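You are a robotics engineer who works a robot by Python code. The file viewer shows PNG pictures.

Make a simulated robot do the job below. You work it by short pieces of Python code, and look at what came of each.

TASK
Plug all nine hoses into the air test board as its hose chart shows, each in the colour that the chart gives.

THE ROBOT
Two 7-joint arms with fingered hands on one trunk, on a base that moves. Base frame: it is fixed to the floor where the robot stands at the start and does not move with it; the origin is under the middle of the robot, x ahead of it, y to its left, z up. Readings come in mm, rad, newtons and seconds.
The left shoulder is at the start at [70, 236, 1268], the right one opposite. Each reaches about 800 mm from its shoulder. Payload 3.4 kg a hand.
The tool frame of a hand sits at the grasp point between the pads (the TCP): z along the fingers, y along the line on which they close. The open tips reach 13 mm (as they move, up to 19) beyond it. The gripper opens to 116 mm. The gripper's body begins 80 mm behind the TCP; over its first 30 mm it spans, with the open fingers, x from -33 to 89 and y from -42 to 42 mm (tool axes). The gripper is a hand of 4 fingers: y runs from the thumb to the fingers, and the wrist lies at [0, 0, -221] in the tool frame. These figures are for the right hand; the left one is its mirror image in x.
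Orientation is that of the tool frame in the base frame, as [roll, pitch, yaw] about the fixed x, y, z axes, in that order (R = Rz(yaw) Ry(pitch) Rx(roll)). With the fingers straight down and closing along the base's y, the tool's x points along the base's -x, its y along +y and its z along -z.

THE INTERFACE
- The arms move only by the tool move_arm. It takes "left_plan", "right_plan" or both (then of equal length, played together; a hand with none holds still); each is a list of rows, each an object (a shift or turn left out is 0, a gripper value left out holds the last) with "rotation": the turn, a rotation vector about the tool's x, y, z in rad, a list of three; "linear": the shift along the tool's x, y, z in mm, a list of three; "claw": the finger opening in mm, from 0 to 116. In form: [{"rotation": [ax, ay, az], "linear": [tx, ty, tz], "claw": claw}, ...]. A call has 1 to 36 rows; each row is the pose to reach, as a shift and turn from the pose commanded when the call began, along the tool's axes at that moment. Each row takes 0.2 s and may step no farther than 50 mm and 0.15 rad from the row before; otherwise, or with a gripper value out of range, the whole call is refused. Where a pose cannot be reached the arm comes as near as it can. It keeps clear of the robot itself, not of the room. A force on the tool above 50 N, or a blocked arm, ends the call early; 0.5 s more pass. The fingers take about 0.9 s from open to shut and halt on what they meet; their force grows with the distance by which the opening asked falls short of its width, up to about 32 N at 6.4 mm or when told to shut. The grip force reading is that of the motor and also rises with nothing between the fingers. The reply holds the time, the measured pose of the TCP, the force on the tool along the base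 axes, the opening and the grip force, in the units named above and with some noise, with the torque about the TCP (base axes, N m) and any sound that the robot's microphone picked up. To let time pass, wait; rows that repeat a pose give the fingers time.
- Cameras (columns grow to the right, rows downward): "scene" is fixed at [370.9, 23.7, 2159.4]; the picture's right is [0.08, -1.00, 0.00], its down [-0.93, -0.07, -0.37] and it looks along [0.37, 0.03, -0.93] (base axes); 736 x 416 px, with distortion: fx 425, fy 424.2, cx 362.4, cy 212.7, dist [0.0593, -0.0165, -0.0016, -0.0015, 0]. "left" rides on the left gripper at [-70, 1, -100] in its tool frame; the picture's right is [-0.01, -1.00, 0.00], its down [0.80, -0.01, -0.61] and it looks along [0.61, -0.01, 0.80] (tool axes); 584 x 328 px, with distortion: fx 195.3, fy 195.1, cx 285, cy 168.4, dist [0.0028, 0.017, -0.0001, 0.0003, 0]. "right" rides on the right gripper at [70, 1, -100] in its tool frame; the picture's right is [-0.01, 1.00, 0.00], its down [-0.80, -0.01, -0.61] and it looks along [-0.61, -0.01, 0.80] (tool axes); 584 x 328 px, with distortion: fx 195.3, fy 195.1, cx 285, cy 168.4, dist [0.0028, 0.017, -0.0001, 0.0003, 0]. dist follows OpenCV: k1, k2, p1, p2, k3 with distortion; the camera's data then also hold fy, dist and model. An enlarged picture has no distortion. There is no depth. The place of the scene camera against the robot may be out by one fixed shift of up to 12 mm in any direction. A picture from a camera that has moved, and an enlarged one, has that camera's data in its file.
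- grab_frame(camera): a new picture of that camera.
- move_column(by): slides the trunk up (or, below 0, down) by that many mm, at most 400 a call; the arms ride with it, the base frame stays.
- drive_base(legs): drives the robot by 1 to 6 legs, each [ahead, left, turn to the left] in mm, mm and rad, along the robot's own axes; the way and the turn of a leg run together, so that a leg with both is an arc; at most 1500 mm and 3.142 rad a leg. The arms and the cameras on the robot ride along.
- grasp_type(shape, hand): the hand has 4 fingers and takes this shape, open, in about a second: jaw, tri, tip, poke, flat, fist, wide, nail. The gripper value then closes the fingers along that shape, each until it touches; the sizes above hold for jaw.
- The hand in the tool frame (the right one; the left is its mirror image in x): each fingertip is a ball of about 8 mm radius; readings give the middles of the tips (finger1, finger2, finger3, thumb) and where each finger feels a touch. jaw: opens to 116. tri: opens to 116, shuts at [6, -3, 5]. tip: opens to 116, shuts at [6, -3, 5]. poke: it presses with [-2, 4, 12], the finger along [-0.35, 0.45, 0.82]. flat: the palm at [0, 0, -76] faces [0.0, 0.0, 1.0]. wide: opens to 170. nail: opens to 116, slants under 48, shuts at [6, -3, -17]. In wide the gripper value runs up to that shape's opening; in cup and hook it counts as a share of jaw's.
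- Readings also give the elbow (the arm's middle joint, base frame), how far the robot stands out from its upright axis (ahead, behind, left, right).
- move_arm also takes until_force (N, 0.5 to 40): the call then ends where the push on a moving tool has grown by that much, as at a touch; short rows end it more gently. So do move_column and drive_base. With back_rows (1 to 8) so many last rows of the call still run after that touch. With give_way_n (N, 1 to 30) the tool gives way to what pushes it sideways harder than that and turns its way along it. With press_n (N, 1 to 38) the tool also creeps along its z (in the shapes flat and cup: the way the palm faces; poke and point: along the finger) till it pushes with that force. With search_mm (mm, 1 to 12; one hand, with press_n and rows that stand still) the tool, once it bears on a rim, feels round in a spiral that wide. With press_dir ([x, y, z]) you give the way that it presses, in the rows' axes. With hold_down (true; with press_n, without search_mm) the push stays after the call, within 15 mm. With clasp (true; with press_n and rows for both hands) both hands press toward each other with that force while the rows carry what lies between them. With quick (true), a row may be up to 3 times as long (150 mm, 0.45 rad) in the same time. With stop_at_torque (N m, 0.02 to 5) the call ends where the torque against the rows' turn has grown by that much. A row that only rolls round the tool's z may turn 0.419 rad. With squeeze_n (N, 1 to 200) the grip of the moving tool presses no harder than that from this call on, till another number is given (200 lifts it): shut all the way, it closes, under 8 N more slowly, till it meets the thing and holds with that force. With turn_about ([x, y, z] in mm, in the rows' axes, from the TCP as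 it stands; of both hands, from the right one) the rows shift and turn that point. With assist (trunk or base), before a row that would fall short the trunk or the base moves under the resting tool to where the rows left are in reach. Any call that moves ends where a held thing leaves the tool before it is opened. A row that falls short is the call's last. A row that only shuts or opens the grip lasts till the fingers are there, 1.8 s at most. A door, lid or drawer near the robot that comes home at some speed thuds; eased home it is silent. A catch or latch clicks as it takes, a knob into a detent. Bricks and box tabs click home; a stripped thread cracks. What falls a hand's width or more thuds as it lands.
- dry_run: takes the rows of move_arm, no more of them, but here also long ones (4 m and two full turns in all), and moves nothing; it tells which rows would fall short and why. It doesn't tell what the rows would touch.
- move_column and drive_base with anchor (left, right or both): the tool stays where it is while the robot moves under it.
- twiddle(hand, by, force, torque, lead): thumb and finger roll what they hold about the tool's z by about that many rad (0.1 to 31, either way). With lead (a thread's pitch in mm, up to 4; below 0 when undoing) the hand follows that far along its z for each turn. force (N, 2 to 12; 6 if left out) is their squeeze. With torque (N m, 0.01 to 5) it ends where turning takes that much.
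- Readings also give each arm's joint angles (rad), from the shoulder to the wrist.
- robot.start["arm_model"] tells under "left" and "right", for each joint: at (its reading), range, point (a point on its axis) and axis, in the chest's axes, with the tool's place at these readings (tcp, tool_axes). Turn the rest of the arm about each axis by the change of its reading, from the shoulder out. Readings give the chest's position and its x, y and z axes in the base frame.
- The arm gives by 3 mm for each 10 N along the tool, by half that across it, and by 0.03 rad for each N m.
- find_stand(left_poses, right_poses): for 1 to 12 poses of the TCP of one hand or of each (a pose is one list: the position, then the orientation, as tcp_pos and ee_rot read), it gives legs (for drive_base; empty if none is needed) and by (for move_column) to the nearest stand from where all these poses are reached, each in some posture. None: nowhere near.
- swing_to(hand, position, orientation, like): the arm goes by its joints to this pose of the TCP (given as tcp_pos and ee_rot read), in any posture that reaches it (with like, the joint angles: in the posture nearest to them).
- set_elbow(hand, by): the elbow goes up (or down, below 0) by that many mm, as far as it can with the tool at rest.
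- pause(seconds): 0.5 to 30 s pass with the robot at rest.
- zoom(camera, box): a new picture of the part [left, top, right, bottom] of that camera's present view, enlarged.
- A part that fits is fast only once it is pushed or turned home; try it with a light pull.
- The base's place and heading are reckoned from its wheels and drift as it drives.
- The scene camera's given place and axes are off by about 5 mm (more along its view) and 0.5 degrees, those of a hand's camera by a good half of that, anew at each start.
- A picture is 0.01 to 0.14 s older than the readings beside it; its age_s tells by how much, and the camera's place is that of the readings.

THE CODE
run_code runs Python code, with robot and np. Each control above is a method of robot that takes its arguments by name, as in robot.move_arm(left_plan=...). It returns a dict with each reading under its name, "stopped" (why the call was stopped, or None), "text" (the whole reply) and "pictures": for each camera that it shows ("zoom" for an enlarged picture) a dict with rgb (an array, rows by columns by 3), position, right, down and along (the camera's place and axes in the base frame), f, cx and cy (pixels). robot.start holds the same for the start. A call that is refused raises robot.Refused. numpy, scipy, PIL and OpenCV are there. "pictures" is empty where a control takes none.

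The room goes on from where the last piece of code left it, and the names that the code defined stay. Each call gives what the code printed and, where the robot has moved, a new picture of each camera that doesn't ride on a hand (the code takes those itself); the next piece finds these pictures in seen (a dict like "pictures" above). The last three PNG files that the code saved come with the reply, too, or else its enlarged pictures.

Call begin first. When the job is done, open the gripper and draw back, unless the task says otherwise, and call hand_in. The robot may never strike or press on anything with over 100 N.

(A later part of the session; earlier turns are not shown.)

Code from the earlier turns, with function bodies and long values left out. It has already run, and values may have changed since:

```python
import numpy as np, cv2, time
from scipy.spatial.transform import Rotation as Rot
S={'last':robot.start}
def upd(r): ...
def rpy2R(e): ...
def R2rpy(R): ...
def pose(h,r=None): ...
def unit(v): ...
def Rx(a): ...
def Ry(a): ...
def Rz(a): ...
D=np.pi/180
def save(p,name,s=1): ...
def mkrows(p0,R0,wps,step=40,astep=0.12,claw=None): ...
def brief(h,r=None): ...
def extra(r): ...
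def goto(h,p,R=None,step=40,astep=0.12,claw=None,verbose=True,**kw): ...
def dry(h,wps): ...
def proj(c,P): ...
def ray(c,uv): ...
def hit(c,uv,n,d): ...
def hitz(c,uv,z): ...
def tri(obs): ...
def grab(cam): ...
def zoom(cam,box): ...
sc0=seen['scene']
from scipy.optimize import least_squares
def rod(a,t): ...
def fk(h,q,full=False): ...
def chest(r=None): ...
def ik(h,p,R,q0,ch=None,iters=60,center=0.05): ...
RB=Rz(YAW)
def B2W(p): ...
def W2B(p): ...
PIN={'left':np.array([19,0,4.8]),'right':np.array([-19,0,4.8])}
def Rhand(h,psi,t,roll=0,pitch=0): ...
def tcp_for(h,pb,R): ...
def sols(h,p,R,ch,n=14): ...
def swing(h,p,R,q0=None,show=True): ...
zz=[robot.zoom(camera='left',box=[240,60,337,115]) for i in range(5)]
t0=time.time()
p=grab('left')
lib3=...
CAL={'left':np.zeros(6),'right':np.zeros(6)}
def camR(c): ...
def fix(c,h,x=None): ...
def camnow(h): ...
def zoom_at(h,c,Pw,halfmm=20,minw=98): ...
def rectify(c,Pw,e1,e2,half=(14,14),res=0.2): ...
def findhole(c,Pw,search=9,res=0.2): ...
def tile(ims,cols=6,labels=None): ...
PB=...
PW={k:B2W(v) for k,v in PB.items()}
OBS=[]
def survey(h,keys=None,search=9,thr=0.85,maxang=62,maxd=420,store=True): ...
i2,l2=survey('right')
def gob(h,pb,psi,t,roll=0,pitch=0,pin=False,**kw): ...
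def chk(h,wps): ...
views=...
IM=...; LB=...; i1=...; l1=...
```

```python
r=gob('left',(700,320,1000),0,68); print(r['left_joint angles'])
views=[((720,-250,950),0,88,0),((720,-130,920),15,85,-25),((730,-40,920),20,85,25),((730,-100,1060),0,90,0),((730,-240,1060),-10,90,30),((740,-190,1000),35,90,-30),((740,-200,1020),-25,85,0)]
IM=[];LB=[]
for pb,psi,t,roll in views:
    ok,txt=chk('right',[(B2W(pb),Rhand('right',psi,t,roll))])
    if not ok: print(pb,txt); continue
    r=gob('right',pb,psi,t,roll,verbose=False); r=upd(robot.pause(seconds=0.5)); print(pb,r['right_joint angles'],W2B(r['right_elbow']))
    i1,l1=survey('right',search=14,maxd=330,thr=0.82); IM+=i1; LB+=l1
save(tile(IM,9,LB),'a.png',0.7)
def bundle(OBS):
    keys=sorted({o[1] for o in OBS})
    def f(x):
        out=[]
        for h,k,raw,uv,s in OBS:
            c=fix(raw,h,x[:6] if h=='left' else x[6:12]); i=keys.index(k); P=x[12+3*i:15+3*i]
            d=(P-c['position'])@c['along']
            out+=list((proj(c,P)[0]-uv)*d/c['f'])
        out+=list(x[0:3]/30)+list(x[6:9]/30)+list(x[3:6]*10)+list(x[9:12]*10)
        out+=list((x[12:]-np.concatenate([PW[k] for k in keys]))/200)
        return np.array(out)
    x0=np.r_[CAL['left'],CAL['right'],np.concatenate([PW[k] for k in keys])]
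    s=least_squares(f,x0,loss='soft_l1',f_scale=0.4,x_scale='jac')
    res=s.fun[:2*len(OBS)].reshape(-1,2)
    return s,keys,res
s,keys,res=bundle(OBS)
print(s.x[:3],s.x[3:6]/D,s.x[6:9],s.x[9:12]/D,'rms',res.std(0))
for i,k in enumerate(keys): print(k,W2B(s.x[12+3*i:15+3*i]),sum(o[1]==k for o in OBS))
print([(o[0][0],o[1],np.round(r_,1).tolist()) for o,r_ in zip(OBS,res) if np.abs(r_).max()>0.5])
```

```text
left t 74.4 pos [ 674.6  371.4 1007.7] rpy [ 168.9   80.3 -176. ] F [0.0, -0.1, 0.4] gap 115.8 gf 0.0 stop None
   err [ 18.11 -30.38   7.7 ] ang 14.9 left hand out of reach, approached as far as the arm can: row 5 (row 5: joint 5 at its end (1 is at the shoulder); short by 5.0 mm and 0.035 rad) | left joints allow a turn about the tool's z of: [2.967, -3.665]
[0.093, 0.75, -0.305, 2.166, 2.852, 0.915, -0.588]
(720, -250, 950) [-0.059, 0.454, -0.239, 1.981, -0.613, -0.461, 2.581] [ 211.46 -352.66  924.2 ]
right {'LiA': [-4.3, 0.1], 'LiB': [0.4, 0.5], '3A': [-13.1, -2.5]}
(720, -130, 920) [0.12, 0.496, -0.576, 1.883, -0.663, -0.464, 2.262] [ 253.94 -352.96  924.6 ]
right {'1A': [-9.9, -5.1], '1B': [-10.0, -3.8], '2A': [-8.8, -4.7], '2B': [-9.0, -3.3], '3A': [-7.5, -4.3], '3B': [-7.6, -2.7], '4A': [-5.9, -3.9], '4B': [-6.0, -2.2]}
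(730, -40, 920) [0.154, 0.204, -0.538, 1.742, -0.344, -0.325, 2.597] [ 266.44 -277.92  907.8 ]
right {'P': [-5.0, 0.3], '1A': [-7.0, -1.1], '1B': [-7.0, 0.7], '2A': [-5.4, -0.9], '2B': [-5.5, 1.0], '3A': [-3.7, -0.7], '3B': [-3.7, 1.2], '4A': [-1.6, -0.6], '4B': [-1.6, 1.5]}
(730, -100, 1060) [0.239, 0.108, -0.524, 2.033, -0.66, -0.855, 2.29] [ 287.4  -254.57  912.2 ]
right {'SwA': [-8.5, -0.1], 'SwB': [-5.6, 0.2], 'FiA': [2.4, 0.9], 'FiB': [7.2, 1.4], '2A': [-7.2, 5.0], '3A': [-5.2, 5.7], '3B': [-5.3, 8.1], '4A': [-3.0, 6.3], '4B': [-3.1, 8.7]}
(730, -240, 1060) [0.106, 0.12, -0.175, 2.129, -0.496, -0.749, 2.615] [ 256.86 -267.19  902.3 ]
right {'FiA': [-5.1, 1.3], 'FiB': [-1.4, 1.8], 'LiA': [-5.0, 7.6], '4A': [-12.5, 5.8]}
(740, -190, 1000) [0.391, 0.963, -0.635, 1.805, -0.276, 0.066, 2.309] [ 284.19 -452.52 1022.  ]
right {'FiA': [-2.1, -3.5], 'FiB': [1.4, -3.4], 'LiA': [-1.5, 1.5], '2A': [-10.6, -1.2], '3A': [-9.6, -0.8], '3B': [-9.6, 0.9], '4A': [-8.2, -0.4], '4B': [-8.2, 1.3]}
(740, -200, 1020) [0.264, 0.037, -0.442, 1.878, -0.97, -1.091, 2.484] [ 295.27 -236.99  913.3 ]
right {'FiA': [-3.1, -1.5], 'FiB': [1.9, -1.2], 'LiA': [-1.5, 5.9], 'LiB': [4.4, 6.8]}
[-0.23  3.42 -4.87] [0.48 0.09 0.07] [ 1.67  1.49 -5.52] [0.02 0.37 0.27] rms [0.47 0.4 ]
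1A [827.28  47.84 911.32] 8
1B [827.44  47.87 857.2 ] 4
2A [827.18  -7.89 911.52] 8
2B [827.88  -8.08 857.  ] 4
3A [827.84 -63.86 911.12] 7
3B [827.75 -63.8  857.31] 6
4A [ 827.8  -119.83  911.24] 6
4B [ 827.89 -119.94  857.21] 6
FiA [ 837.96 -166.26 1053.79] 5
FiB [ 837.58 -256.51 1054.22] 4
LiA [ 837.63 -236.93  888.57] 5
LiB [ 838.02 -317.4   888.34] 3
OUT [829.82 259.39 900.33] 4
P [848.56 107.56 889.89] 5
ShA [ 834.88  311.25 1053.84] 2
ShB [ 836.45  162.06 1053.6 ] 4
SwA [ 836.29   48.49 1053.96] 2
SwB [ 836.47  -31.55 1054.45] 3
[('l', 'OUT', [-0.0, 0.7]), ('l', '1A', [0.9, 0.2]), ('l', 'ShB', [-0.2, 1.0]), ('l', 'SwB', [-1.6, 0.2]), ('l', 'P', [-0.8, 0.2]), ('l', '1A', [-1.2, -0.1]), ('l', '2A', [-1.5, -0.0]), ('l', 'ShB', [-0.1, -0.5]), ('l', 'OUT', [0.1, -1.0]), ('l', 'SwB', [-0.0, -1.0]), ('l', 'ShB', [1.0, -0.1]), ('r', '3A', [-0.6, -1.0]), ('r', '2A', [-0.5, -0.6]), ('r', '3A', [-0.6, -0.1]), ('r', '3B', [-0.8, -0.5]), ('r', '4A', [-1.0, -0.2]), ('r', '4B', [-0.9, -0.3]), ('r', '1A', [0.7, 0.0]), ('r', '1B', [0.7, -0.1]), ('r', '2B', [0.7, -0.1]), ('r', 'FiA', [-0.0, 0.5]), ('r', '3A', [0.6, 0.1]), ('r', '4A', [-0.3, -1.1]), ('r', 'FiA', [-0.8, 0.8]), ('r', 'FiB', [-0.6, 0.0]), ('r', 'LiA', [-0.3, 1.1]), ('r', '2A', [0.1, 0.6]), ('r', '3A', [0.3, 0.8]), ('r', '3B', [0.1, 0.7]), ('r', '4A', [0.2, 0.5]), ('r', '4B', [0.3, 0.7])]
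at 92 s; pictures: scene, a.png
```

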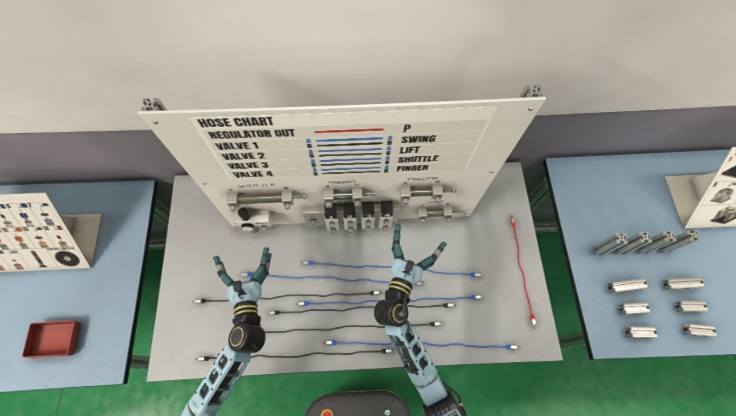

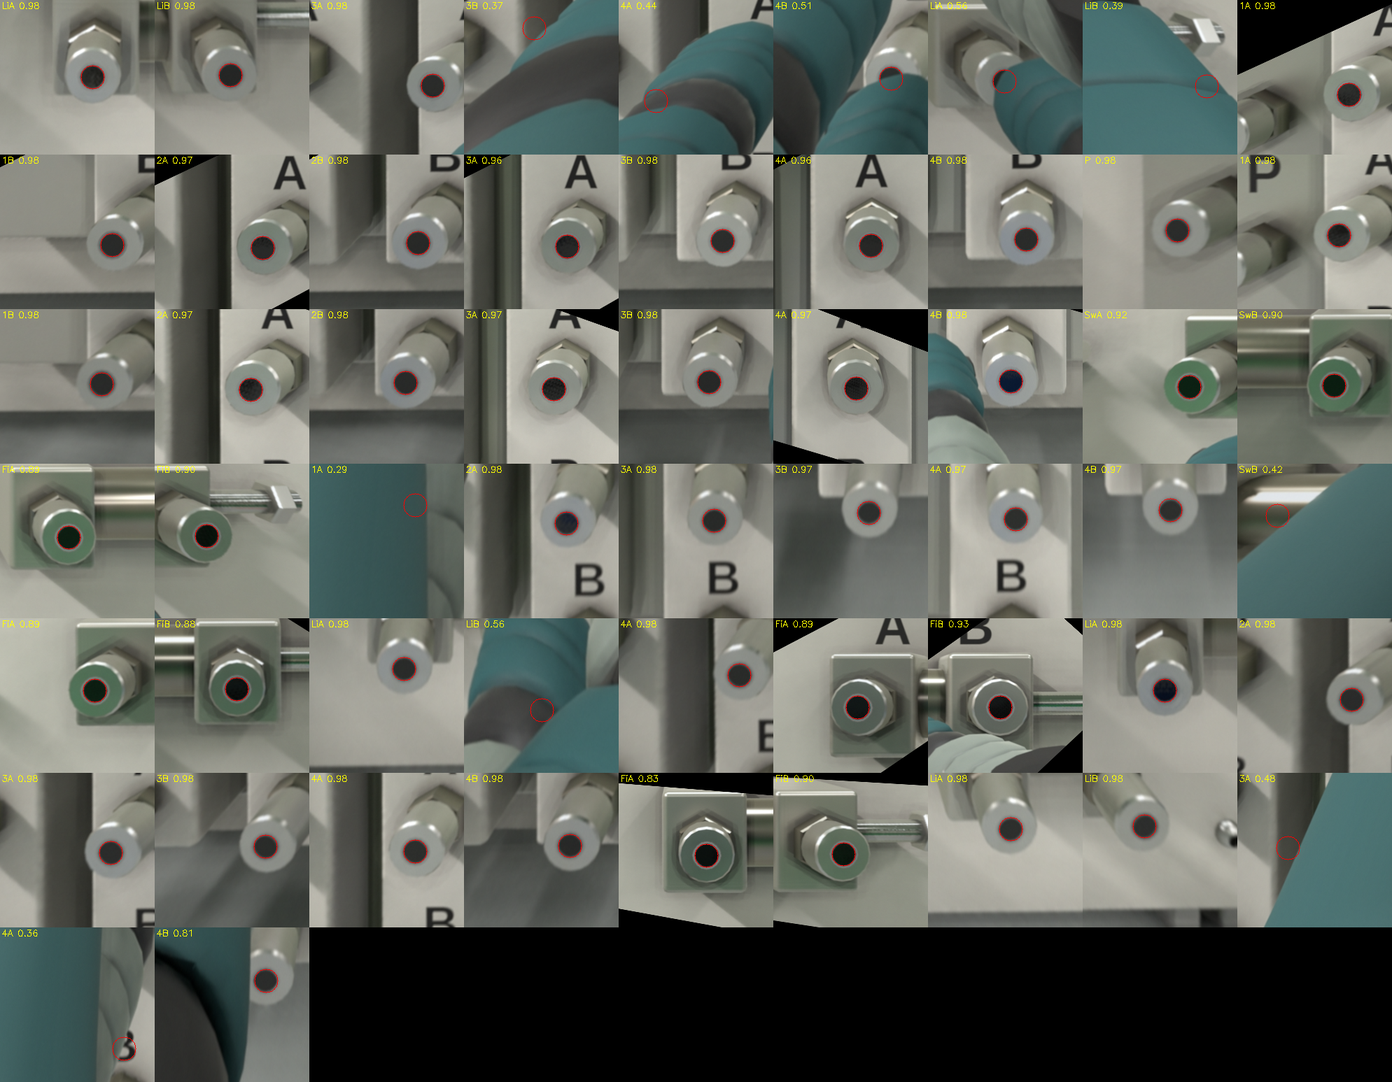

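```python
CAL['left']=s.x[:6].copy(); CAL['right']=s.x[6:12].copy()
for i,k in enumerate(keys): PW[k]=s.x[12+3*i:15+3*i].copy()
def sphere_outline(c,P,rad,n=60):
    v=P-c['position']; d=np.linalg.norm(v); v=v/d
    e1=unit(np.cross(v,[0.3,0.2,1])); e2=np.cross(v,e1); a=np.linspace(0,2*np.pi,n)
    rr=rad*np.sqrt(1-(rad/d)**2)
    return proj(c,P-v*rad*rad/d+rr*(np.outer(np.cos(a),e1)+np.outer(np.sin(a),e2)))
def drawpts(im,uv,col,s=1,closed=True):
    cv2.polylines(im,[np.round((uv*s+(s-1)/2)*16).astype(np.int32)],closed,col,1,cv2.LINE_AA,4)
def tips(h,n=8):
    T=[]
    for i in range(n):
        r=upd(robot.pause(seconds=0.5)); T.append(r[h+'_fingertips'])
    return np.mean(T,0),np.std(T,0)
ims=[]
r=gob('right',(700,-260,1000),0,68)
for h in ('left','right'):
    r=upd(robot.move_arm(**{h+'_plan':[{'claw':30}]*3}))
    T,sd=tips(h,5); print(T,sd.mean())
    p,R=pose(h); z=zoom(h,[200,100,370,196]); im=cv2.resize(np.asarray(z['rgb']),None,fx=2,fy=2,interpolation=cv2.INTER_CUBIC)
    for t in T:
        drawpts(im,sphere_outline(z,p+R@t,8),(255,255,0),2); drawpts(im,sphere_outline(fix(z,h),p+R@t,8),(255,0,0),2)
    ims.append(im)
save(np.vstack(ims),'a.png')
```

```text
right t 93.2 pos [ 726.9 -174.8 1000.6] rpy [179.6 -67.9   7.6] F [0.1, -0.3, 0.0] gap 115.9 gf 0.0 stop None
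   err [ 0.73 -0.78  0.6 ] ang 0.4 right joints allow a turn about the tool's z of: [1.396, -6.109]
[[-19.1  22.6   5.4]
 [ 19.7  23.    4.5]
 [ 19.8 -23.2   4.2]
 [-19.4 -22.5   4.9]] 0.0
[[ 19.4   22.7    4.5 ]
 [-19.4   22.3    3.8 ]
 [-18.3  -23.12   3.88]
 [ 18.3  -23.1    4.4 ]] 0.08333333333333343
at 102 s; pictures: scene, a.png
```

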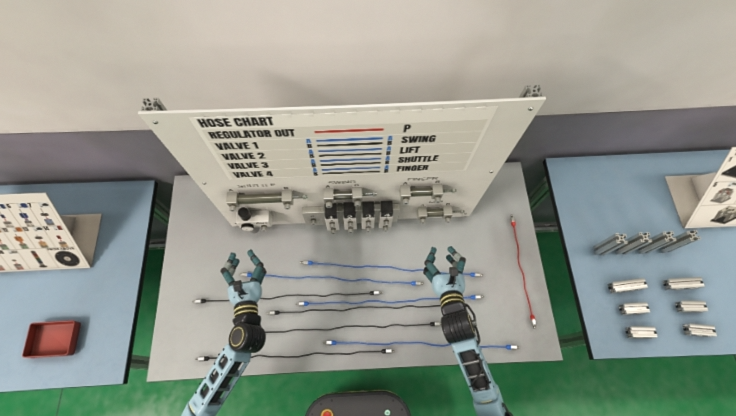

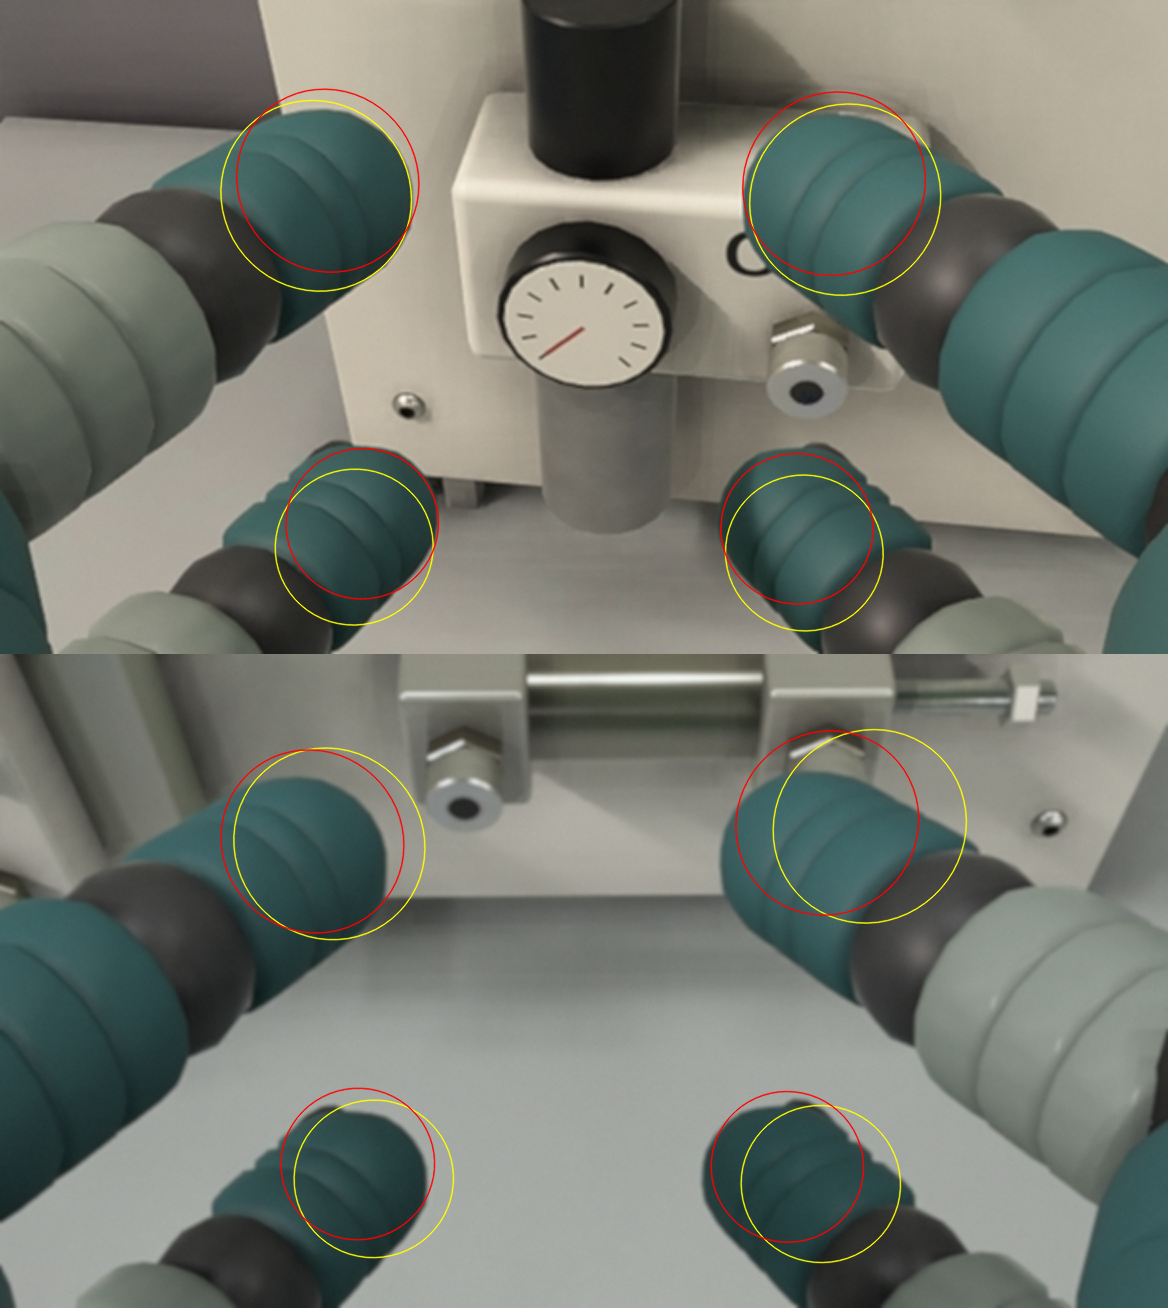

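```python
FZ={}
for h in ('left','right'):
    r=upd(robot.pause(seconds=0.5)); z=zoom(h,[200,100,370,196]); FZ[h]=(z,pose(h))
    p,R=pose(h); print(h,R.T@(z['position']-p),R.T@camR(z))
NOM={}
for h,sg in (('left',-1),('right',1)):
    z,(p,R)=FZ[h]; NOM[h]=(R.T@(z['position']-p),R.T@camR(z))
FO={'left':dict(up=[(412,200),(745,200)],lo=[(438,520),(720,520)],top=[(325,110),(835,115)],top2=[(370,447),(790,450)]),
    'right':dict(up=[(386,865-654),(721,865-654)],lo=[(427,1180-654),(702,1180-654)],top=[(300,778-654),(815,773-654)],top2=[(360,1112-654),(770,1108-654)])}
def fingres(h,x,rho):
    z,(p,R)=FZ[h]; c=fix(z,h,x); sg=-1 if h=='left' else 1; out=[]
    def tr(uv):
        o,v=ray(c,(np.array(uv)-0.5)/2); return R.T@(o-p),R.T@v
    for key,tk,xx,rh in (('up','top',19*sg,rho[0]),('lo','top2',-19*sg,rho[1])):
        ys=[]
        for uv in FO[h][key]:
            o,v=tr(uv); t=((np.array([xx,4.7])-o[[0,2]])@v[[0,2]])/(v[[0,2]]@v[[0,2]]); ys.append(o[1]+t*v[1])
        out.append(np.mean(ys)*3); out.append((abs(ys[0]-ys[1])-30)*2)
        ds=[]
        for uv in FO[h][tk]:
            o,v=tr(uv); a=np.array([xx,4.7])-o[[0,2]]; w=unit(v[[0,2]]); ds.append(abs(a[0]*w[1]-a[1]*w[0]))
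        out.append((np.mean(ds)-rh)*3)
    return out
def bundle2(OBS):
    keys=sorted({o[1] for o in OBS})
    def f(x):
        out=[]
        for h,k,raw,uv,s in OBS:
            c=fix(raw,h,x[:6] if h=='left' else x[6:12]); i=keys.index(k); P=x[14+3*i:17+3*i]
            d=(P-c['position'])@c['along']
            out+=list((proj(c,P)[0]-uv)*d/c['f'])
        out+=fingres('left',x[:6],x[12:14])+fingres('right',x[6:12],x[12:14])+list((x[12:14]-7.5)*0.7)
        out+=list(x[0:3]/30)+list(x[6:9]/30)+list(x[3:6]*10)+list(x[9:12]*10)
        out+=list((x[14:]-np.concatenate([PW[k] for k in keys]))/200)
        return np.array(out)
    x0=np.r_[CAL['left'],CAL['right'],7.5,7.5,np.concatenate([PW[k] for k in keys])]
    s=least_squares(f,x0,x_scale='jac')
    return s,keys,s.fun[:2*len(OBS)].reshape(-1,2)
s2,keys,res=bundle2(OBS)
print(s2.x[:3],s2.x[3:6]/D,s2.x[6:9],s2.x[9:12]/D,s2.x[12:14],'rms',res.std(0),s2.fun[2*len(OBS):2*len(OBS)+12])
for i,k in enumerate(keys): print(k,W2B(s2.x[14+3*i:17+3*i]))
```

```text
left [-70.21  -0.14 -99.41] [[-0.01  0.79  0.61]
 [-1.   -0.01 -0.  ]
 [ 0.   -0.61  0.79]]
right [  68.23   -1.12 -100.42] [[-0.01 -0.8  -0.61]
 [ 1.   -0.01 -0.  ]
 [-0.   -0.61  0.8 ]]
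[-0.16  5.02 -4.93] [0.85 0.05 0.09] [ 4.02 -0.14 -5.25] [-0.27 -0.1   0.14] [5.74 6.54] rms [0.51 0.43] [ 0.24 -0.2  -0.01 -0.5   0.06  0.47 -0.84 -0.09 -0.28 -0.24 -1.43 -0.62]
1A [827.43  47.73 911.36]
1B [827.36  47.95 857.31]
2A [827.07  -8.15 911.71]
2B [827.97  -8.12 857.13]
3A [827.58 -64.06 911.42]
3B [827.58 -63.91 857.61]
4A [ 827.6  -119.87  911.62]
4B [ 827.74 -119.96  857.71]
FiA [ 837.74 -166.7  1054.28]
FiB [ 838.37 -256.63 1054.31]
LiA [ 837.84 -236.95  888.94]
LiB [ 838.42 -317.32  888.38]
OUT [829.77 259.45 900.47]
P [848.64 107.62 890.01]
ShA [ 834.58  311.28 1053.92]
ShB [ 836.42  162.26 1053.59]
SwA [ 836.27   48.23 1054.36]
SwB [ 836.25  -32.29 1054.67]
at 103 s; pictures: scene, 251_zoom.png, 253_zoom.png
```

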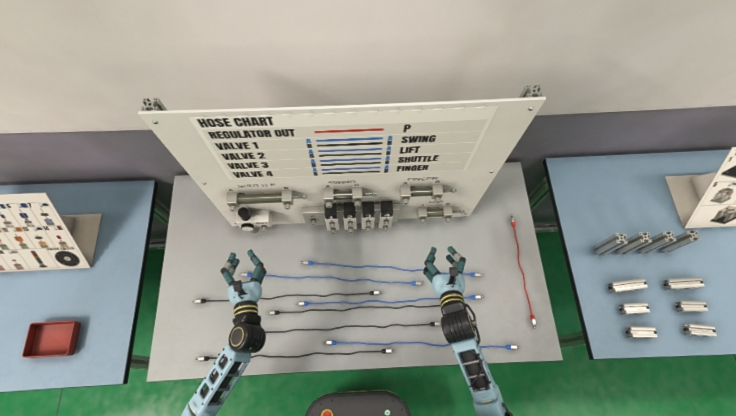

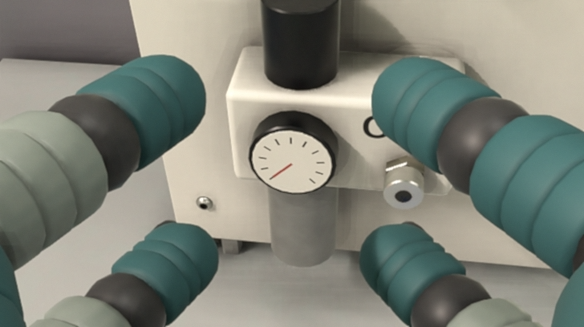

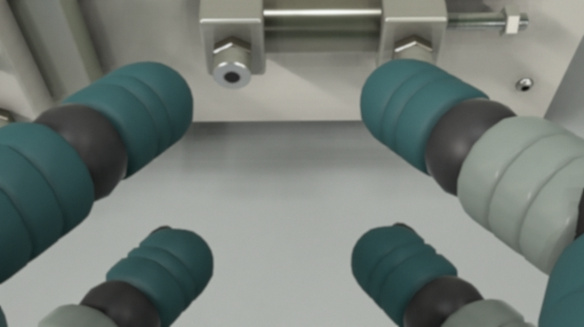

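```python
CAL['left']=s2.x[:6].copy(); CAL['right']=s2.x[6:12].copy()
for i,k in enumerate(keys): PW[k]=s2.x[14+3*i:17+3*i].copy()
rec={'left':[],'right':[]}
for i in range(10):
    d=3*(-1)**i
    r=upd(robot.move_arm(left_plan=[{'linear':[0,0,-d]}]*3,right_plan=[{'linear':[0,0,-d]}]*3))
    r=upd(robot.move_arm(left_plan=[{'linear':[0,0,d]}]*4,right_plan=[{'linear':[0,0,d]}]*4))
    for h,k in (('left','OUT'),('right','LiA')):
        p,R=pose(h); z=zoom(h,[200,100,370,196]); zf=fix(z,h); P,sc_,vis=findhole(zf,PW[k],5)
        rec[h].append((p,R,z['position'],camR(z),proj(zf,P)[0],W2B(P-PW[k])))
for h in rec:
    print(h)
    for p,R,cp,cR,uv,dP in rec[h]: print(p,np.round(R2rpy(R)/D,2),cp,R.T@(cp-p),uv,dP[1:])
    print(np.mean([R.T@(cp-p) for p,R,cp,cR,uv,dP in rec[h]],0)); print(np.round(np.mean([R.T@cR for p,R,cp,cR,uv,dP in rec[h]],0)*1000))
save(np.zeros((8,8,3)),'a.png')
```

```text
left
[ 672.5  371.1 1006.6] [ 169.08   80.33 -175.73] [ 590.7  345.5 1091.9] [-70.06  -0.78 -98.56] [402.61 194.56] [0.24 1.5 ]
[ 673.   370.3 1006.6] [ 168.97   80.33 -175.73] [ 591.   345.2 1091.5] [-69.64  -0.06 -98.55] [402.27 193.66] [0.23 1.62]
[ 672.2  371.1 1006.6] [ 169.08   80.16 -175.55] [ 590.1  346.4 1091.4] [-69.23   0.45 -98.73] [402.01 194.52] [1.25 0.8 ]
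[ 673.9  371.3 1005.7] [ 168.97   80.27 -175.61] [ 590.4  346.9 1091.3] [-69.98   1.22 -99.98] [403.62 195.45] [ 0.66 -0.5 ]
[ 673.5  371.4 1006.7] [ 168.97   80.27 -175.61] [ 590.3  346.5 1091.4] [-69.14   0.63 -99.68] [402.57 195.43] [ 0.65 -0.48]
[ 673.4  370.1 1005.6] [ 168.97   80.27 -175.61] [ 591.   345.7 1090.2] [-69.18   0.9  -98.77] [401.75 194.45] [0.57 0.59]
[ 672.9  371.1 1006.2] [ 169.02   80.27 -175.61] [ 591.   345.4 1090.3] [-68.76  -0.6  -98.55] [400.86 194.46] [0.56 0.65]
[ 674.   371.9 1006.9] [ 168.97   80.27 -175.61] [ 590.7  345.5 1091.2] [ -68.71   -0.8  -100.1 ] [402.11 196.35] [ 0.09 -0.41]
[ 672.9  372.2 1005.5] [ 168.97   80.27 -175.61] [ 590.6  345.6 1091.5] [-70.55  -1.2  -99.49] [403.3  194.58] [0.06 0.92]
[ 672.4  371.4 1006.3] [ 169.02   80.27 -175.61] [ 590.   346.  1090.6] [-68.88  -0.18 -98.98] [402.5  194.63] [ 0.65 -0.48]
[-69.41  -0.04 -99.14]
[[   -9.   795.   606.]
 [-1000.    -7.    -5.]
 [    0.  -606.   795.]]
right
[ 727.  -175.4 1000.8] [179.62 -67.9    7.56] [ 660.2 -182.3 1101.9] [  68.41   -1.29 -100.25] [230.91  77.54] [ 0.98 -0.15]
[ 725.9 -175.3 1000.8] [179.62 -67.9    7.56] [ 661.2 -182.9 1101. ] [ 68.32  -0.34 -98.06] [230.66  77.56] [ 0.51 -1.33]
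[ 728.6 -175.  1001.5] [179.62 -67.9    7.56] [ 661.3 -182.6 1101.4] [  67.08   -0.66 -100.34] [231.68  78.64] [ 0.43 -1.38]
[ 727.1 -176.5 1000.3] [179.62 -67.9    7.56] [ 661.4 -183.  1101.5] [ 68.93  -1.55 -99.23] [230.76  78.83] [ 0.41 -1.39]
[ 726.5 -174.1 1000.7] [179.51 -67.9    7.56] [ 661.6 -181.4 1103.9] [ 71.04  -0.45 -99.34] [232.3   79.61] [1.63 1.93]
[ 727.6 -177.  1000.6] [179.51 -67.9    7.56] [ 661.1 -182.8 1102. ] [ 68.85  -2.14 -99.96] [231.    77.32] [ 0.38 -0.21]
[ 727.7 -175.9 1000.6] [179.62 -67.9    7.56] [ 660.8 -182.3 1101.9] [  68.58   -1.8  -100.36] [232.38  77.05] [ 0.35 -0.31]
[ 726.6 -174.4 1001.1] [179.62 -67.9    7.56] [ 661.4 -182.4 1101.8] [ 68.58   0.   -98.75] [231.77  77.74] [ 0.41 -0.28]
[ 726.6 -175.8 1000.2] [179.51 -67.9    7.56] [ 660.6 -182.7 1101.9] [ 69.26  -0.99 -99.74] [231.47  76.82] [ 0.39 -0.34]
[ 727.  -176.3  998.8] [179.62 -67.9    7.56] [ 660.7 -183.1 1101.6] [  70.18   -1.32 -100.42] [230.42  75.99] [ 0.39 -0.25]
[ 68.92  -1.05 -99.64]
[[  -9. -794. -607.]
 [1000.   -8.   -5.]
 [  -1. -607.  794.]]
at 120 s; pictures: scene, a.png
```

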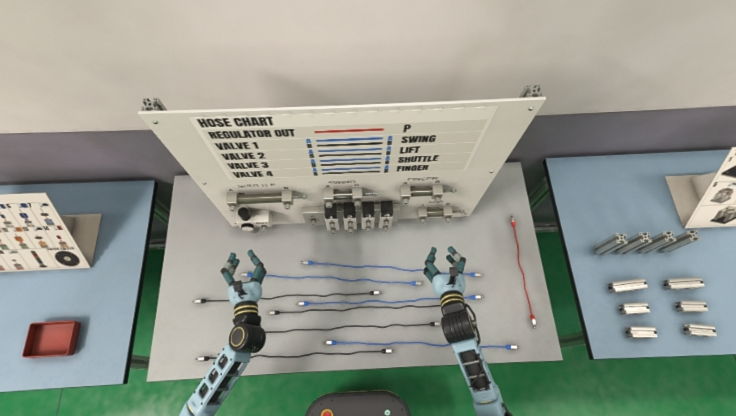

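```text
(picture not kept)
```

```python
def ortho(M):
    U,_,V=np.linalg.svd(M); return U@V
NOM={'left':(np.array([-69.8,0.7,-99.8]),ortho(np.mean([R.T@cR for p,R,cp,cR,uv,dP in rec['left']],0))),
     'right':(np.array([69.7,0.7,-99.9]),ortho(np.mean([R.T@cR for p,R,cp,cR,uv,dP in rec['right']],0)))}
def intool(z,h,x=None):
    d={k:v for k,v in z.items() if k!='raw'}
    d['position']=NOM[h][0]; d['right'],d['down'],d['along']=NOM[h][1].T
    return fix(d,h,x)
for h in FZ:
    z=FZ[h][0]; d=dict(z); d['position']=NOM[h][0]; d['right'],d['down'],d['along']=NOM[h][1].T
    FZ[h]=(d,(np.zeros(3),np.eye(3)))
s2,keys,res=bundle2(OBS)
print(s2.x[:3],s2.x[3:6]/D,s2.x[6:9],s2.x[9:12]/D,s2.x[12:14],'rms',res.std(0),s2.fun[2*len(OBS):2*len(OBS)+12])
CAL['left']=s2.x[:6].copy(); CAL['right']=s2.x[6:12].copy()
for i,k in enumerate(keys): PW[k]=s2.x[14+3*i:17+3*i].copy(); print(k,W2B(PW[k]))
# red hose far plug
print(chk('right',[(tcp_for('right',(800,-520,900),Rhand('right',-10,66)),Rhand('right',-10,66))]))
for psi in (0,5):
  R=Rhand('right',psi,66)
  print(ik('right',tcp_for('right',(862,-555,801),R),R,S['last']['right_joint angles']))
```

```text
[ 0.92  3.7  -5.29] [ 0.58 -0.14  0.03] [ 1.4   1.15 -5.6 ] [-0.03  0.39  0.32] [6.28 6.94] rms [0.47 0.39] [ 0.48 -0.07 -0.37 -0.14  0.25  0.1  -0.41  0.27  0.17  0.49 -1.1  -0.19]
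1A [827.4   47.8  911.49]
1B [827.22  47.84 857.54]
2A [826.97  -8.05 911.9 ]
2B [827.6   -8.03 857.4 ]
3A [827.66 -63.86 911.37]
3B [827.6  -63.74 857.67]
4A [ 827.56 -119.69  911.54]
4B [ 827.83 -119.8   857.5 ]
FiA [ 838.02 -166.19 1054.03]
FiB [ 837.71 -256.48 1054.35]
LiA [ 837.76 -236.71  888.71]
LiB [ 838.06 -317.28  888.43]
OUT [829.74 259.28 900.55]
P [848.52 107.52 890.18]
ShA [ 834.97  311.29 1054.19]
ShB [ 836.58  162.01 1053.91]
SwA [ 836.05   48.26 1054.33]
SwB [ 836.2   -31.93 1054.69]
(True, 'every row is in reach')
(array([ 1.03,  0.46, -0.01,  0.03,  1.77, -0.55, -0.14]), np.float64(106.54784899965163), np.float64(0.0), array([ 463.03, -305.56, 1070.65]))
(array([ 1.03,  0.48, -0.06,  0.03,  1.79, -0.66, -0.15]), np.float64(116.50007589096332), np.float64(0.0), array([ 461.65, -310.16, 1071.78]))
at 120 s; pictures: scene
```

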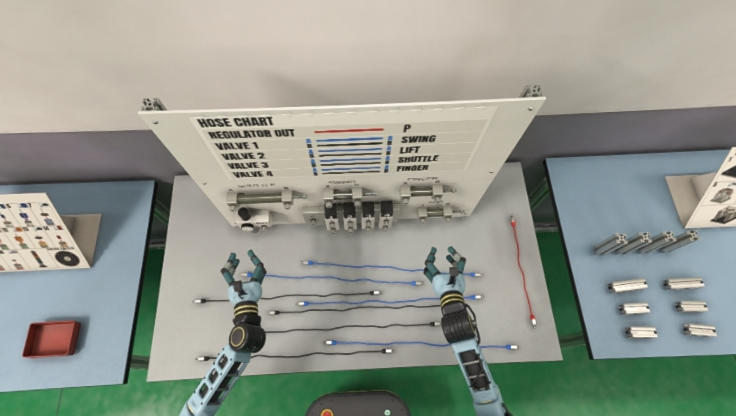

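```python
YAW=7.15*D; RB=Rz(YAW)
r=upd(robot.move_arm(left_plan=[{'claw':116}]*3))
R=Rhand('left',-20,50); p=B2W([330,520,930])
for o in sols('left',p,R,chest(),20): print(o)
R=Rhand('left',0,68); p=B2W([700,320,1000])
for o in sols('left',p,R,chest(),20): print(o)
for uv in [(305,414),(410,414),(357,390)]:
    for z in (200,300): print(uv,z,W2B(hitz(sc0,uv,z)))
print(W2B(np.r_[S['last']['robot x, y, heading'][:2],0]))
```

```text
(array([2.42, 0.77, 1.7 , 2.01, 1.38, 1.54, 1.73]), np.float64(0.46746241281270584), array([ 320.56,  443.87, 1301.29]))
(array([-0.75,  0.24,  1.43,  2.01,  1.69, -1.63,  0.44]), np.float64(0.3781001140394058), array([ 25.49, 326.63, 979.34]))
(array([-0.74,  0.24,  1.43,  2.01, -1.46,  1.64, -2.7 ]), np.float64(0.30346806577523466), array([ 28.01, 326.21, 976.88]))
(array([-0.15,  2.36, -1.62,  2.01, -2.06, -1.19, -1.29]), np.float64(0.2090262792880817), array([ 225.3 ,  447.6 , 1342.42]))
(array([-0.05,  2.36, -1.65,  2.01,  1.01,  1.13,  1.89]), np.float64(0.20440047101279646), array([ 206.12,  446.86, 1345.14]))
(array([-0.6 ,  2.15,  0.1 ,  2.18, -0.11, -0.73, -2.48]), np.float64(0.3380791758085602), array([ 310.07,  460.79, 1280.52]))
(array([ 0.  ,  0.71,  0.03,  2.18,  0.34, -0.94,  2.03]), np.float64(0.3380188314063628), array([229.69, 411.97, 963.67]))
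(array([ 0.01,  0.61,  0.07,  2.18, -2.8 ,  0.97, -1.22]), np.float64(0.06368397735939224), array([230.92, 392.58, 948.67]))
(305, 414) 200 [263.25 219.3  200.  ]
(305, 414) 300 [268.75 206.96 300.  ]
(410, 414) 200 [ 241.92 -214.12  200.  ]
(410, 414) 300 [ 248.5  -204.35  300.  ]
(357, 390) 200 [342.47   1.12 200.  ]
(357, 390) 300 [343.93  -0.09 300.  ]
[130.16  -4.44   0.  ]
at 122 s; pictures: scene
```

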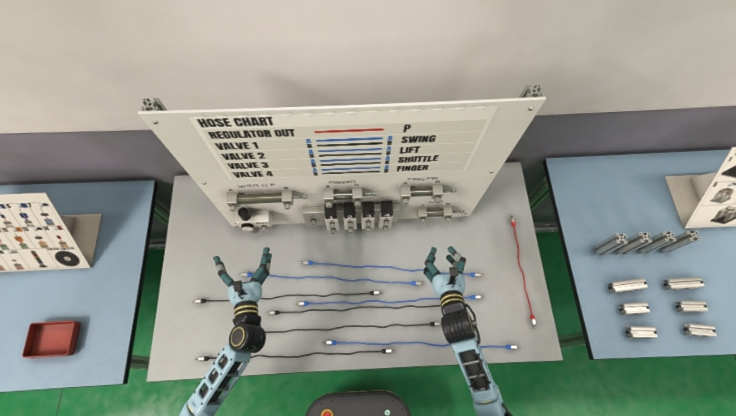

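```python
swing('left',B2W([700,320,1000]),Rhand('left',0,68),[0,0.6,0.03,2.18,0.34,-0.94,2.03])
r=gob('left',(720,340,880),0,68); print(r['left_joint angles']); r=upd(robot.pause(seconds=0.5))
c=camnow('left'); Pp=B2W([712,340,797])
v1=zoom_at('left',c,Pp,halfmm=22); save(v1,'a.png',2)
r=gob('left',(790,335,880),0,68); print(r['left_joint angles']); r=upd(robot.pause(seconds=0.5))
r=gob('left',(620,335,860),0,72); print(r['left_joint angles']); r=upd(robot.pause(seconds=0.5))
c=camnow('left'); save(c,'c.png',1.5)
v2=zoom_at('left',c,Pp,halfmm=22); save(v2,'b.png',2)
```

```text
ik [ 0.    0.66  0.05  2.18  0.34 -0.95  1.98] 0.0 0.34 [230.12 403.06 956.41]
left t 124.9 pos [ 654.2  405.9 1000.5] rpy [ 179.9   68.  -172.8] F [-0.8, 0.5, 0.1] gap 115.8 gf 0.0 stop None
   q [0.002, 1.0, -0.084, 2.19, 0.314, -0.86, 2.346] 
left t 126.3 pos [672.9 426.2 878.7] rpy [ 179.9   67.9 -172.8] F [-0.3, 0.8, -0.3] gap 115.8 gf 0.0 stop None
   err [ 0.82 -0.77 -1.3 ] ang 0.2 left joints allow a turn about the tool's z of: [6.283, -2.094]
[-0.044, 0.806, -0.201, 1.869, 0.086, -0.539, 2.323]
left t 127.9 pos [740.6 430.5 880.3] rpy [ 179.7   67.9 -172.9] F [-1.0, 0.3, 0.1] gap 115.8 gf 0.1 stop None
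   err [-1.56 -0.22  0.3 ] ang 0.2 left joints allow a turn about the tool's z of: [6.283, -2.094]
[0.281, 0.731, -0.386, 1.595, 0.166, -0.515, 2.234]
left t 129.9 pos [576.1 412.5 859.5] rpy [ 179.9   72.2 -173. ] F [0.3, 0.1, 0.8] gap 115.8 gf 0.1 stop None
   err [ 2.62  2.94 -0.5 ] ang 0.3 left joints allow a turn about the tool's z of: [6.283, -2.269]
[-0.539, 0.653, 0.072, 2.107, -0.204, -0.365, 2.417]
at 130 s; pictures: scene, a.png, c.png, b.png
```

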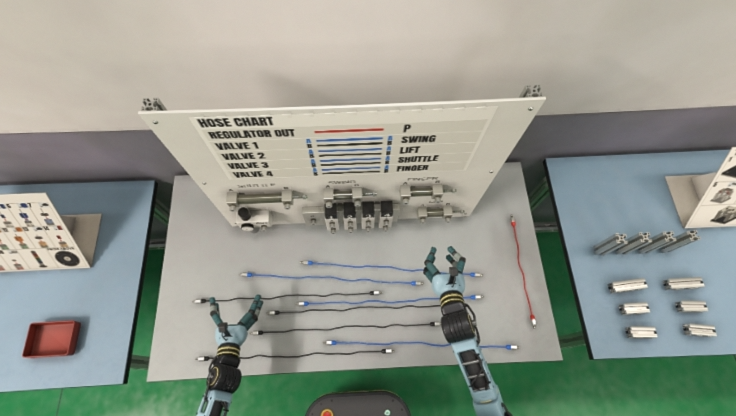

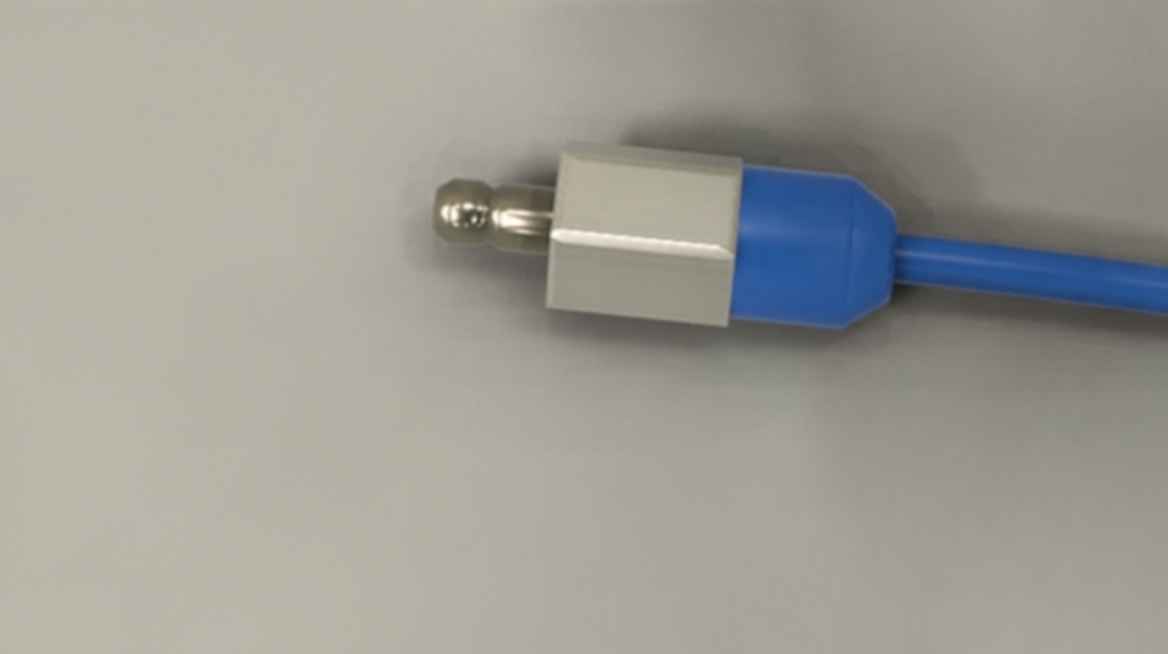

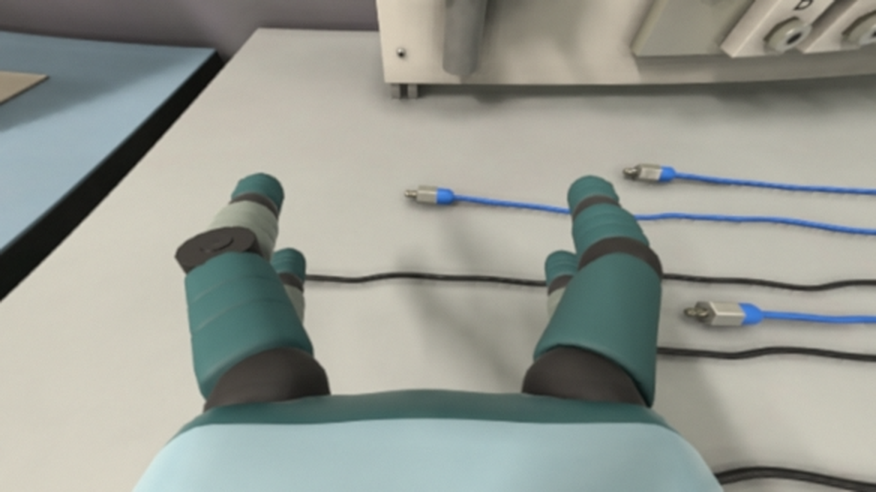

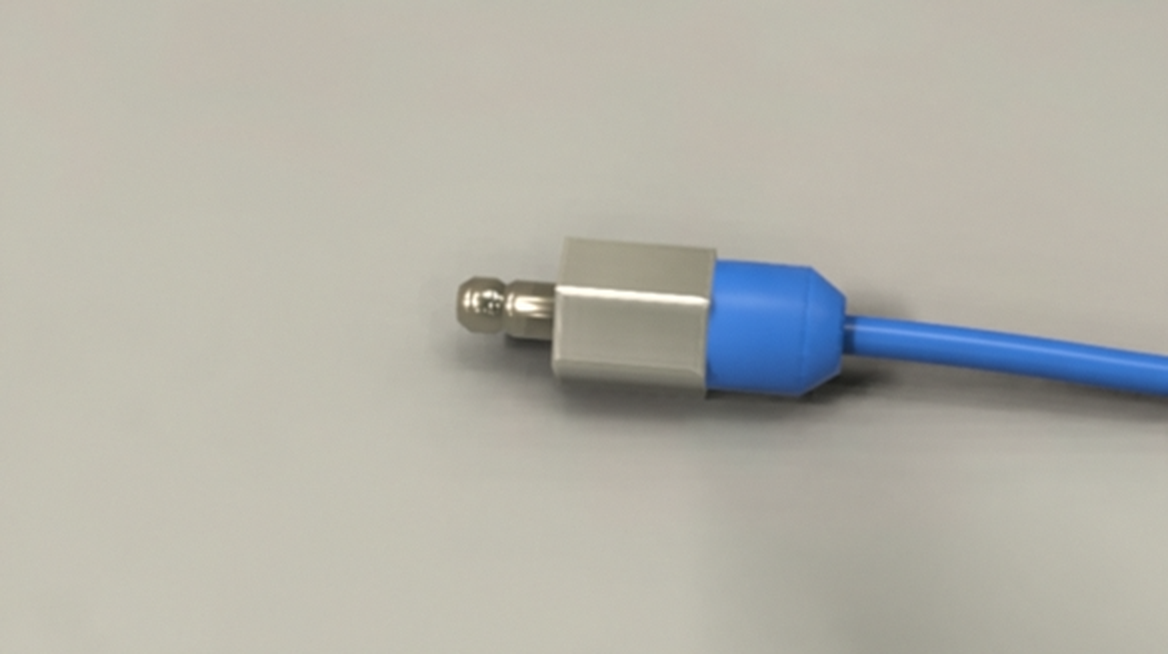

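```python
def u2(a): return (np.array(a,float)-0.5)/2
A,ra=tri([(v1,u2((434,211))),(v2,u2((456,304)))]); Bq,rb=tri([(v1,u2((895,259))),(v2,u2((845,335)))])
E1,re=tri([(v1,u2((553,235))),(v2,u2((557,289)))]); E2,re2=tri([(v1,u2((735,250))),(v2,u2((711,300)))])
print(W2B(A),ra,W2B(Bq),rb,np.linalg.norm(A-Bq)); print(W2B(E1),re,W2B(E2),re2,np.linalg.norm(E1-E2))
ax=unit(Bq-A); print('hex from',(E1-A)@ax,(E2-A)@ax,'rad',np.linalg.norm(np.cross(E1-A,ax)),np.linalg.norm(np.cross(E2-A,ax)))
for v,pts in ((v1,dict(stem=((525,185),(521,253)),hex=((650,149),(640,318)),boot=((800,169),(790,324)),hose=((1000,245),(996,294)),bootend=((896,210),(889,302)))),):
    d=(A-v['position'])@v['along']
    for k,(a,b) in pts.items(): print(k,np.linalg.norm(np.array(a)-b)/2*d/v['f'])
    print('cone start',(hitz(v,u2((848,252)),A[2])-A)@ax, W2B(v['position']), W2B(v2['position']))
```

```text
[726.22 353.89 786.67] [0.16, 0.16] [722.11 312.68 786.49] [0.1, 0.1] 41.41919308741703
[721.55 342.93 793.21] [0.1, 0.1] [720.46 327.14 792.85] [0.01, 0.01] 15.827237701793116
hex from 11.34546944789985 27.162547060245608 rad 7.494010343066552 7.007544607990816
stem 6.109367236280085
hex 15.18388517391878
boot 13.930634644900733
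hose 4.409360085400364
bootend 8.27520112553902
cone start 37.31598946643142 [649.07 337.68 983.59] [542.29 334.74 958.93]
at 130 s; pictures: none, as the robot has not moved
```

```python
lib4=r'''
ZT=779.7; ZP=ZT+7.0
PB={k:W2B(v) for k,v in PW.items()}
S['org']=np.zeros(3)
def B2W(p): return RB@np.array(p,float)+S['org']
def W2B(p): return RB.T@(np.array(p,float)-S['org'])
def port(k): return B2W(PB[k])
def base():
    x,y,th=S['last']['robot x, y, heading']; p=W2B([x,y,0]); return np.array([p[0],p[1],(th-YAW)/D,S['last']['chest position'][2]])
def stand2ch(st): return (B2W([st[0],st[1],st[3]]),RB@Rz(st[2]*D))
def quality(h,p,R,st,q0=None):
    ch=stand2ch(st); sg=1 if h=='left' else -1
    z=ch[1].T@R[:,2]; rel=np.arctan2(z[1],z[0])*sg
    if q0 is None: q0=[0.4,0.5,-0.5,1.5,-rel*0.9,-0.8,2.0+rel*0.9]
    q,e,mg,el=ik(h,p,R,q0,ch,iters=30)
    if e>1: return -1-e/100,q,el
    el=W2B(el)
    sc=min(mg,0.6,q[3]-0.5,(-q[5])*1.2,(el[2]-850)/100,q[1]+0.3)
    return sc,q,el
def plan_stand(h,poses,top=4,Xs=(80,130,180,230),Hs=(0,),Zs=(1120,1170),Ys=None):
    b=base(); sg=1 if h=='left' else -1
    w=np.mean([W2B(p-221*R[:,2]) for p,R in poses],0)
    out=[]
    for X in Xs:
        for Y in (Ys if Ys is not None else [b[1]]+[np.round((w[1]-sg*236)/20)*20+d for d in (-160,-80,0,80,160)]):
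            for H in Hs:
                for Z in Zs:
                    st=(X,Y,H,Z); qs=[quality(h,p,R,st) for p,R in poses]
                    sc=min(q[0] for q in qs)
                    out.append((sc-abs(Y-b[1])/4000-abs(X-b[0])/4000-abs(H)/400,sc,st,[q[1] for q in qs]))
    out.sort(key=lambda o:-o[0])
    return out[:top]
def drive_to(X,Y,H=0,**kw):
    b=base(); d=Rz(-b[2]*D)@np.array([X-b[0],Y-b[1],0]); dth=(H-b[2])*D
    if abs(dth)<0.012: dth=0
    legs=[]
    if np.hypot(d[0],d[1])>8:
        if dth!=0 and abs(dth)<0.6:
            d=Rz(-dth/2)@d*(dth/2)/np.sin(dth/2); legs=[[float(d[0]),float(d[1]),float(dth)]]; dth=0
        else: legs=[[float(d[0]),float(d[1]),0.]]
    if dth!=0: legs.append([0.,0.,float(dth)])
    if not legs: return
    r=upd(robot.drive_base(legs=legs,**kw)); print('base',base(),r['stopped'],extra(r)); return r
def column_to(z,**kw):
    d=z-S['last']['chest position'][2]
    while abs(d)>8:
        s=float(np.clip(d,-400,400)); r=upd(robot.move_column(by=s,**kw)); d-=s
        if r['stopped']: print('column stopped',r['stopped']); break
def hp(h,pb,psi,t=68,roll=0,pitch=0):
    R=Rhand(h,psi,t,roll,pitch); return tcp_for(h,pb,R),R
def pinb(h):
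    p,R=pose(h); return W2B(p+R@PIN[h])
'''
open('lib4.py','w').write(lib4); exec(lib4)
t0=time.time()
for o in plan_stand('right',[hp('right',(750,140,788),87),hp('right',(750,140,900),87)]): print(o)
print()
for o in plan_stand('left',[hp('left',(665,-215,788),-92),hp('left',(665,-215,900),-92)]): print(o)
print()
for o in plan_stand('right',[hp('right',(665,-215,788),-92),hp('right',(665,-215,900),-92)]): print(o)
print()
for o in plan_stand('right',[hp('right',PB['LiA']-[10,0,0],0),hp('right',PB['LiA']-[80,0,-20],0)]): print(o)
print(time.time()-t0)
```

```text
(np.float64(0.5489312366058594), 0.6, (230, np.float64(100.0), 0, 1120), [array([ 0.63,  0.33, -0.77,  1.24,  1.77, -1.02,  0.23]), array([ 0.75,  0.41, -0.75,  1.49,  1.72, -1.06,  0.56])])
(np.float64(0.5289312366058594), 0.6, (230, np.float64(180.0), 0, 1120), [array([ 0.57,  0.47, -0.65,  1.27,  1.84, -1.15,  0.15]), array([ 0.68,  0.57, -0.62,  1.52,  1.84, -1.18,  0.46])])
(np.float64(0.5170908405762801), np.float64(0.5881596039704207), (230, np.float64(180.0), 0, 1170), [array([ 0.56,  0.39, -0.66,  1.09,  1.86, -1.15, -0.01]), array([ 0.62,  0.53, -0.64,  1.43,  1.84, -1.16,  0.33])])
(np.float64(0.5089312366058595), 0.6, (230, np.float64(260.0), 0, 1120), [array([ 0.55,  0.58, -0.56,  1.22,  1.93, -1.28,  0.05]), array([ 0.64,  0.7 , -0.52,  1.47,  1.97, -1.3 ,  0.34])])

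(np.float64(0.5486488278462486), 0.6, (180, np.float64(-160.0), 0, 1120), [array([ 0.61,  0.34, -0.82,  1.32,  1.78, -1.03,  0.24]), array([ 0.74,  0.42, -0.78,  1.56,  1.74, -1.08,  0.56])])
(np.float64(0.5361488278462486), 0.6, (230, np.float64(-160.0), 0, 1170), [array([ 0.43,  0.38, -0.81,  1.41,  1.73, -0.96,  0.17]), array([ 0.54,  0.48, -0.78,  1.72,  1.66, -1.  ,  0.54])])
(np.float64(0.5286488278462487), 0.6, (180, np.float64(-240.0), 0, 1120), [array([ 0.54,  0.49, -0.69,  1.37,  1.85, -1.16,  0.16]), array([ 0.66,  0.58, -0.65,  1.61,  1.86, -1.19,  0.47])])
(np.float64(0.5286488278462487), 0.6, (180, np.float64(-240.0), 0, 1170), [array([ 0.52,  0.42, -0.71,  1.2 ,  1.86, -1.16,  0.  ]), array([ 0.59,  0.55, -0.67,  1.53,  1.85, -1.17,  0.34])])

(np.float64(0.04970395256683888), np.float64(0.17077271596097943), (230, np.float64(380.0), 0, 1120), [array([ 0.3 ,  0.01,  0.49,  1.47, -1.22, -1.22,  2.79]), array([ 0.37,  0.09,  0.41,  1.7 , -1.1 , -1.43,  2.5 ])])
(np.float64(0.012430155764056278), np.float64(0.12099891915819683), (180, np.float64(380.0), 0, 1120), [array([ 0.49,  0.03,  0.5 ,  1.2 , -1.33, -1.2 ,  2.88]), array([ 0.54,  0.1 ,  0.39,  1.46, -1.17, -1.4 ,  2.59])])
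(np.float64(-0.009140536812455077), np.float64(0.07942822658168547), (180, np.float64(300.0), 0, 1120), [array([ 0.4 , -0.05,  0.31,  1.33, -1.32, -1.39,  2.92]), array([ 0.48, -0.  ,  0.24,  1.58, -1.25, -1.55,  2.62])])
(np.float64(-0.009622351032288756), np.float64(0.0714464123618518), (230, np.float64(220.0), 0, 1120), [array([ 0.16, -0.12,  0.1 ,  1.62, -1.32, -1.58,  2.93]), array([ 0.28, -0.11,  0.06,  1.85, -1.35, -1.71,  2.6 ])])

(np.float64(0.5999599677739459), 0.6, (130, np.float64(-4.435182480778475), 0, 1170), [array([ 0.46,  0.38, -0.4 ,  1.49, -0.01, -0.69,  2.12]), array([ 0.23,  0.46, -0.32,  1.86, -0.02, -0.84,  2.14])])
(np.float64(0.5988511721537513), 0.6, (130, np.float64(0.0), 0, 1170), [array([ 0.46,  0.39, -0.4 ,  1.49,  0.  , -0.68,  2.12]), array([ 0.23,  0.47, -0.32,  1.86, -0.01, -0.83,  2.14])])
(np.float64(0.5874599677739459), 0.6, (80, np.float64(-4.435182480778475), 0, 1120), [array([ 0.7 ,  0.36, -0.47,  1.3 ,  0.1 , -0.71,  2.08]), array([ 0.48,  0.45, -0.39,  1.71,  0.09, -0.91,  2.1 ])])
(np.float64(0.5874599677739459), 0.6, (80, np.float64(-4.435182480778475), 0, 1170), [array([ 0.65,  0.32, -0.46,  1.19,  0.03, -0.58,  2.1 ]), array([ 0.41,  0.42, -0.38,  1.63,  0.01, -0.78,  2.12])])
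12.030265092849731
at 130 s; pictures: none, as the robot has not moved
```

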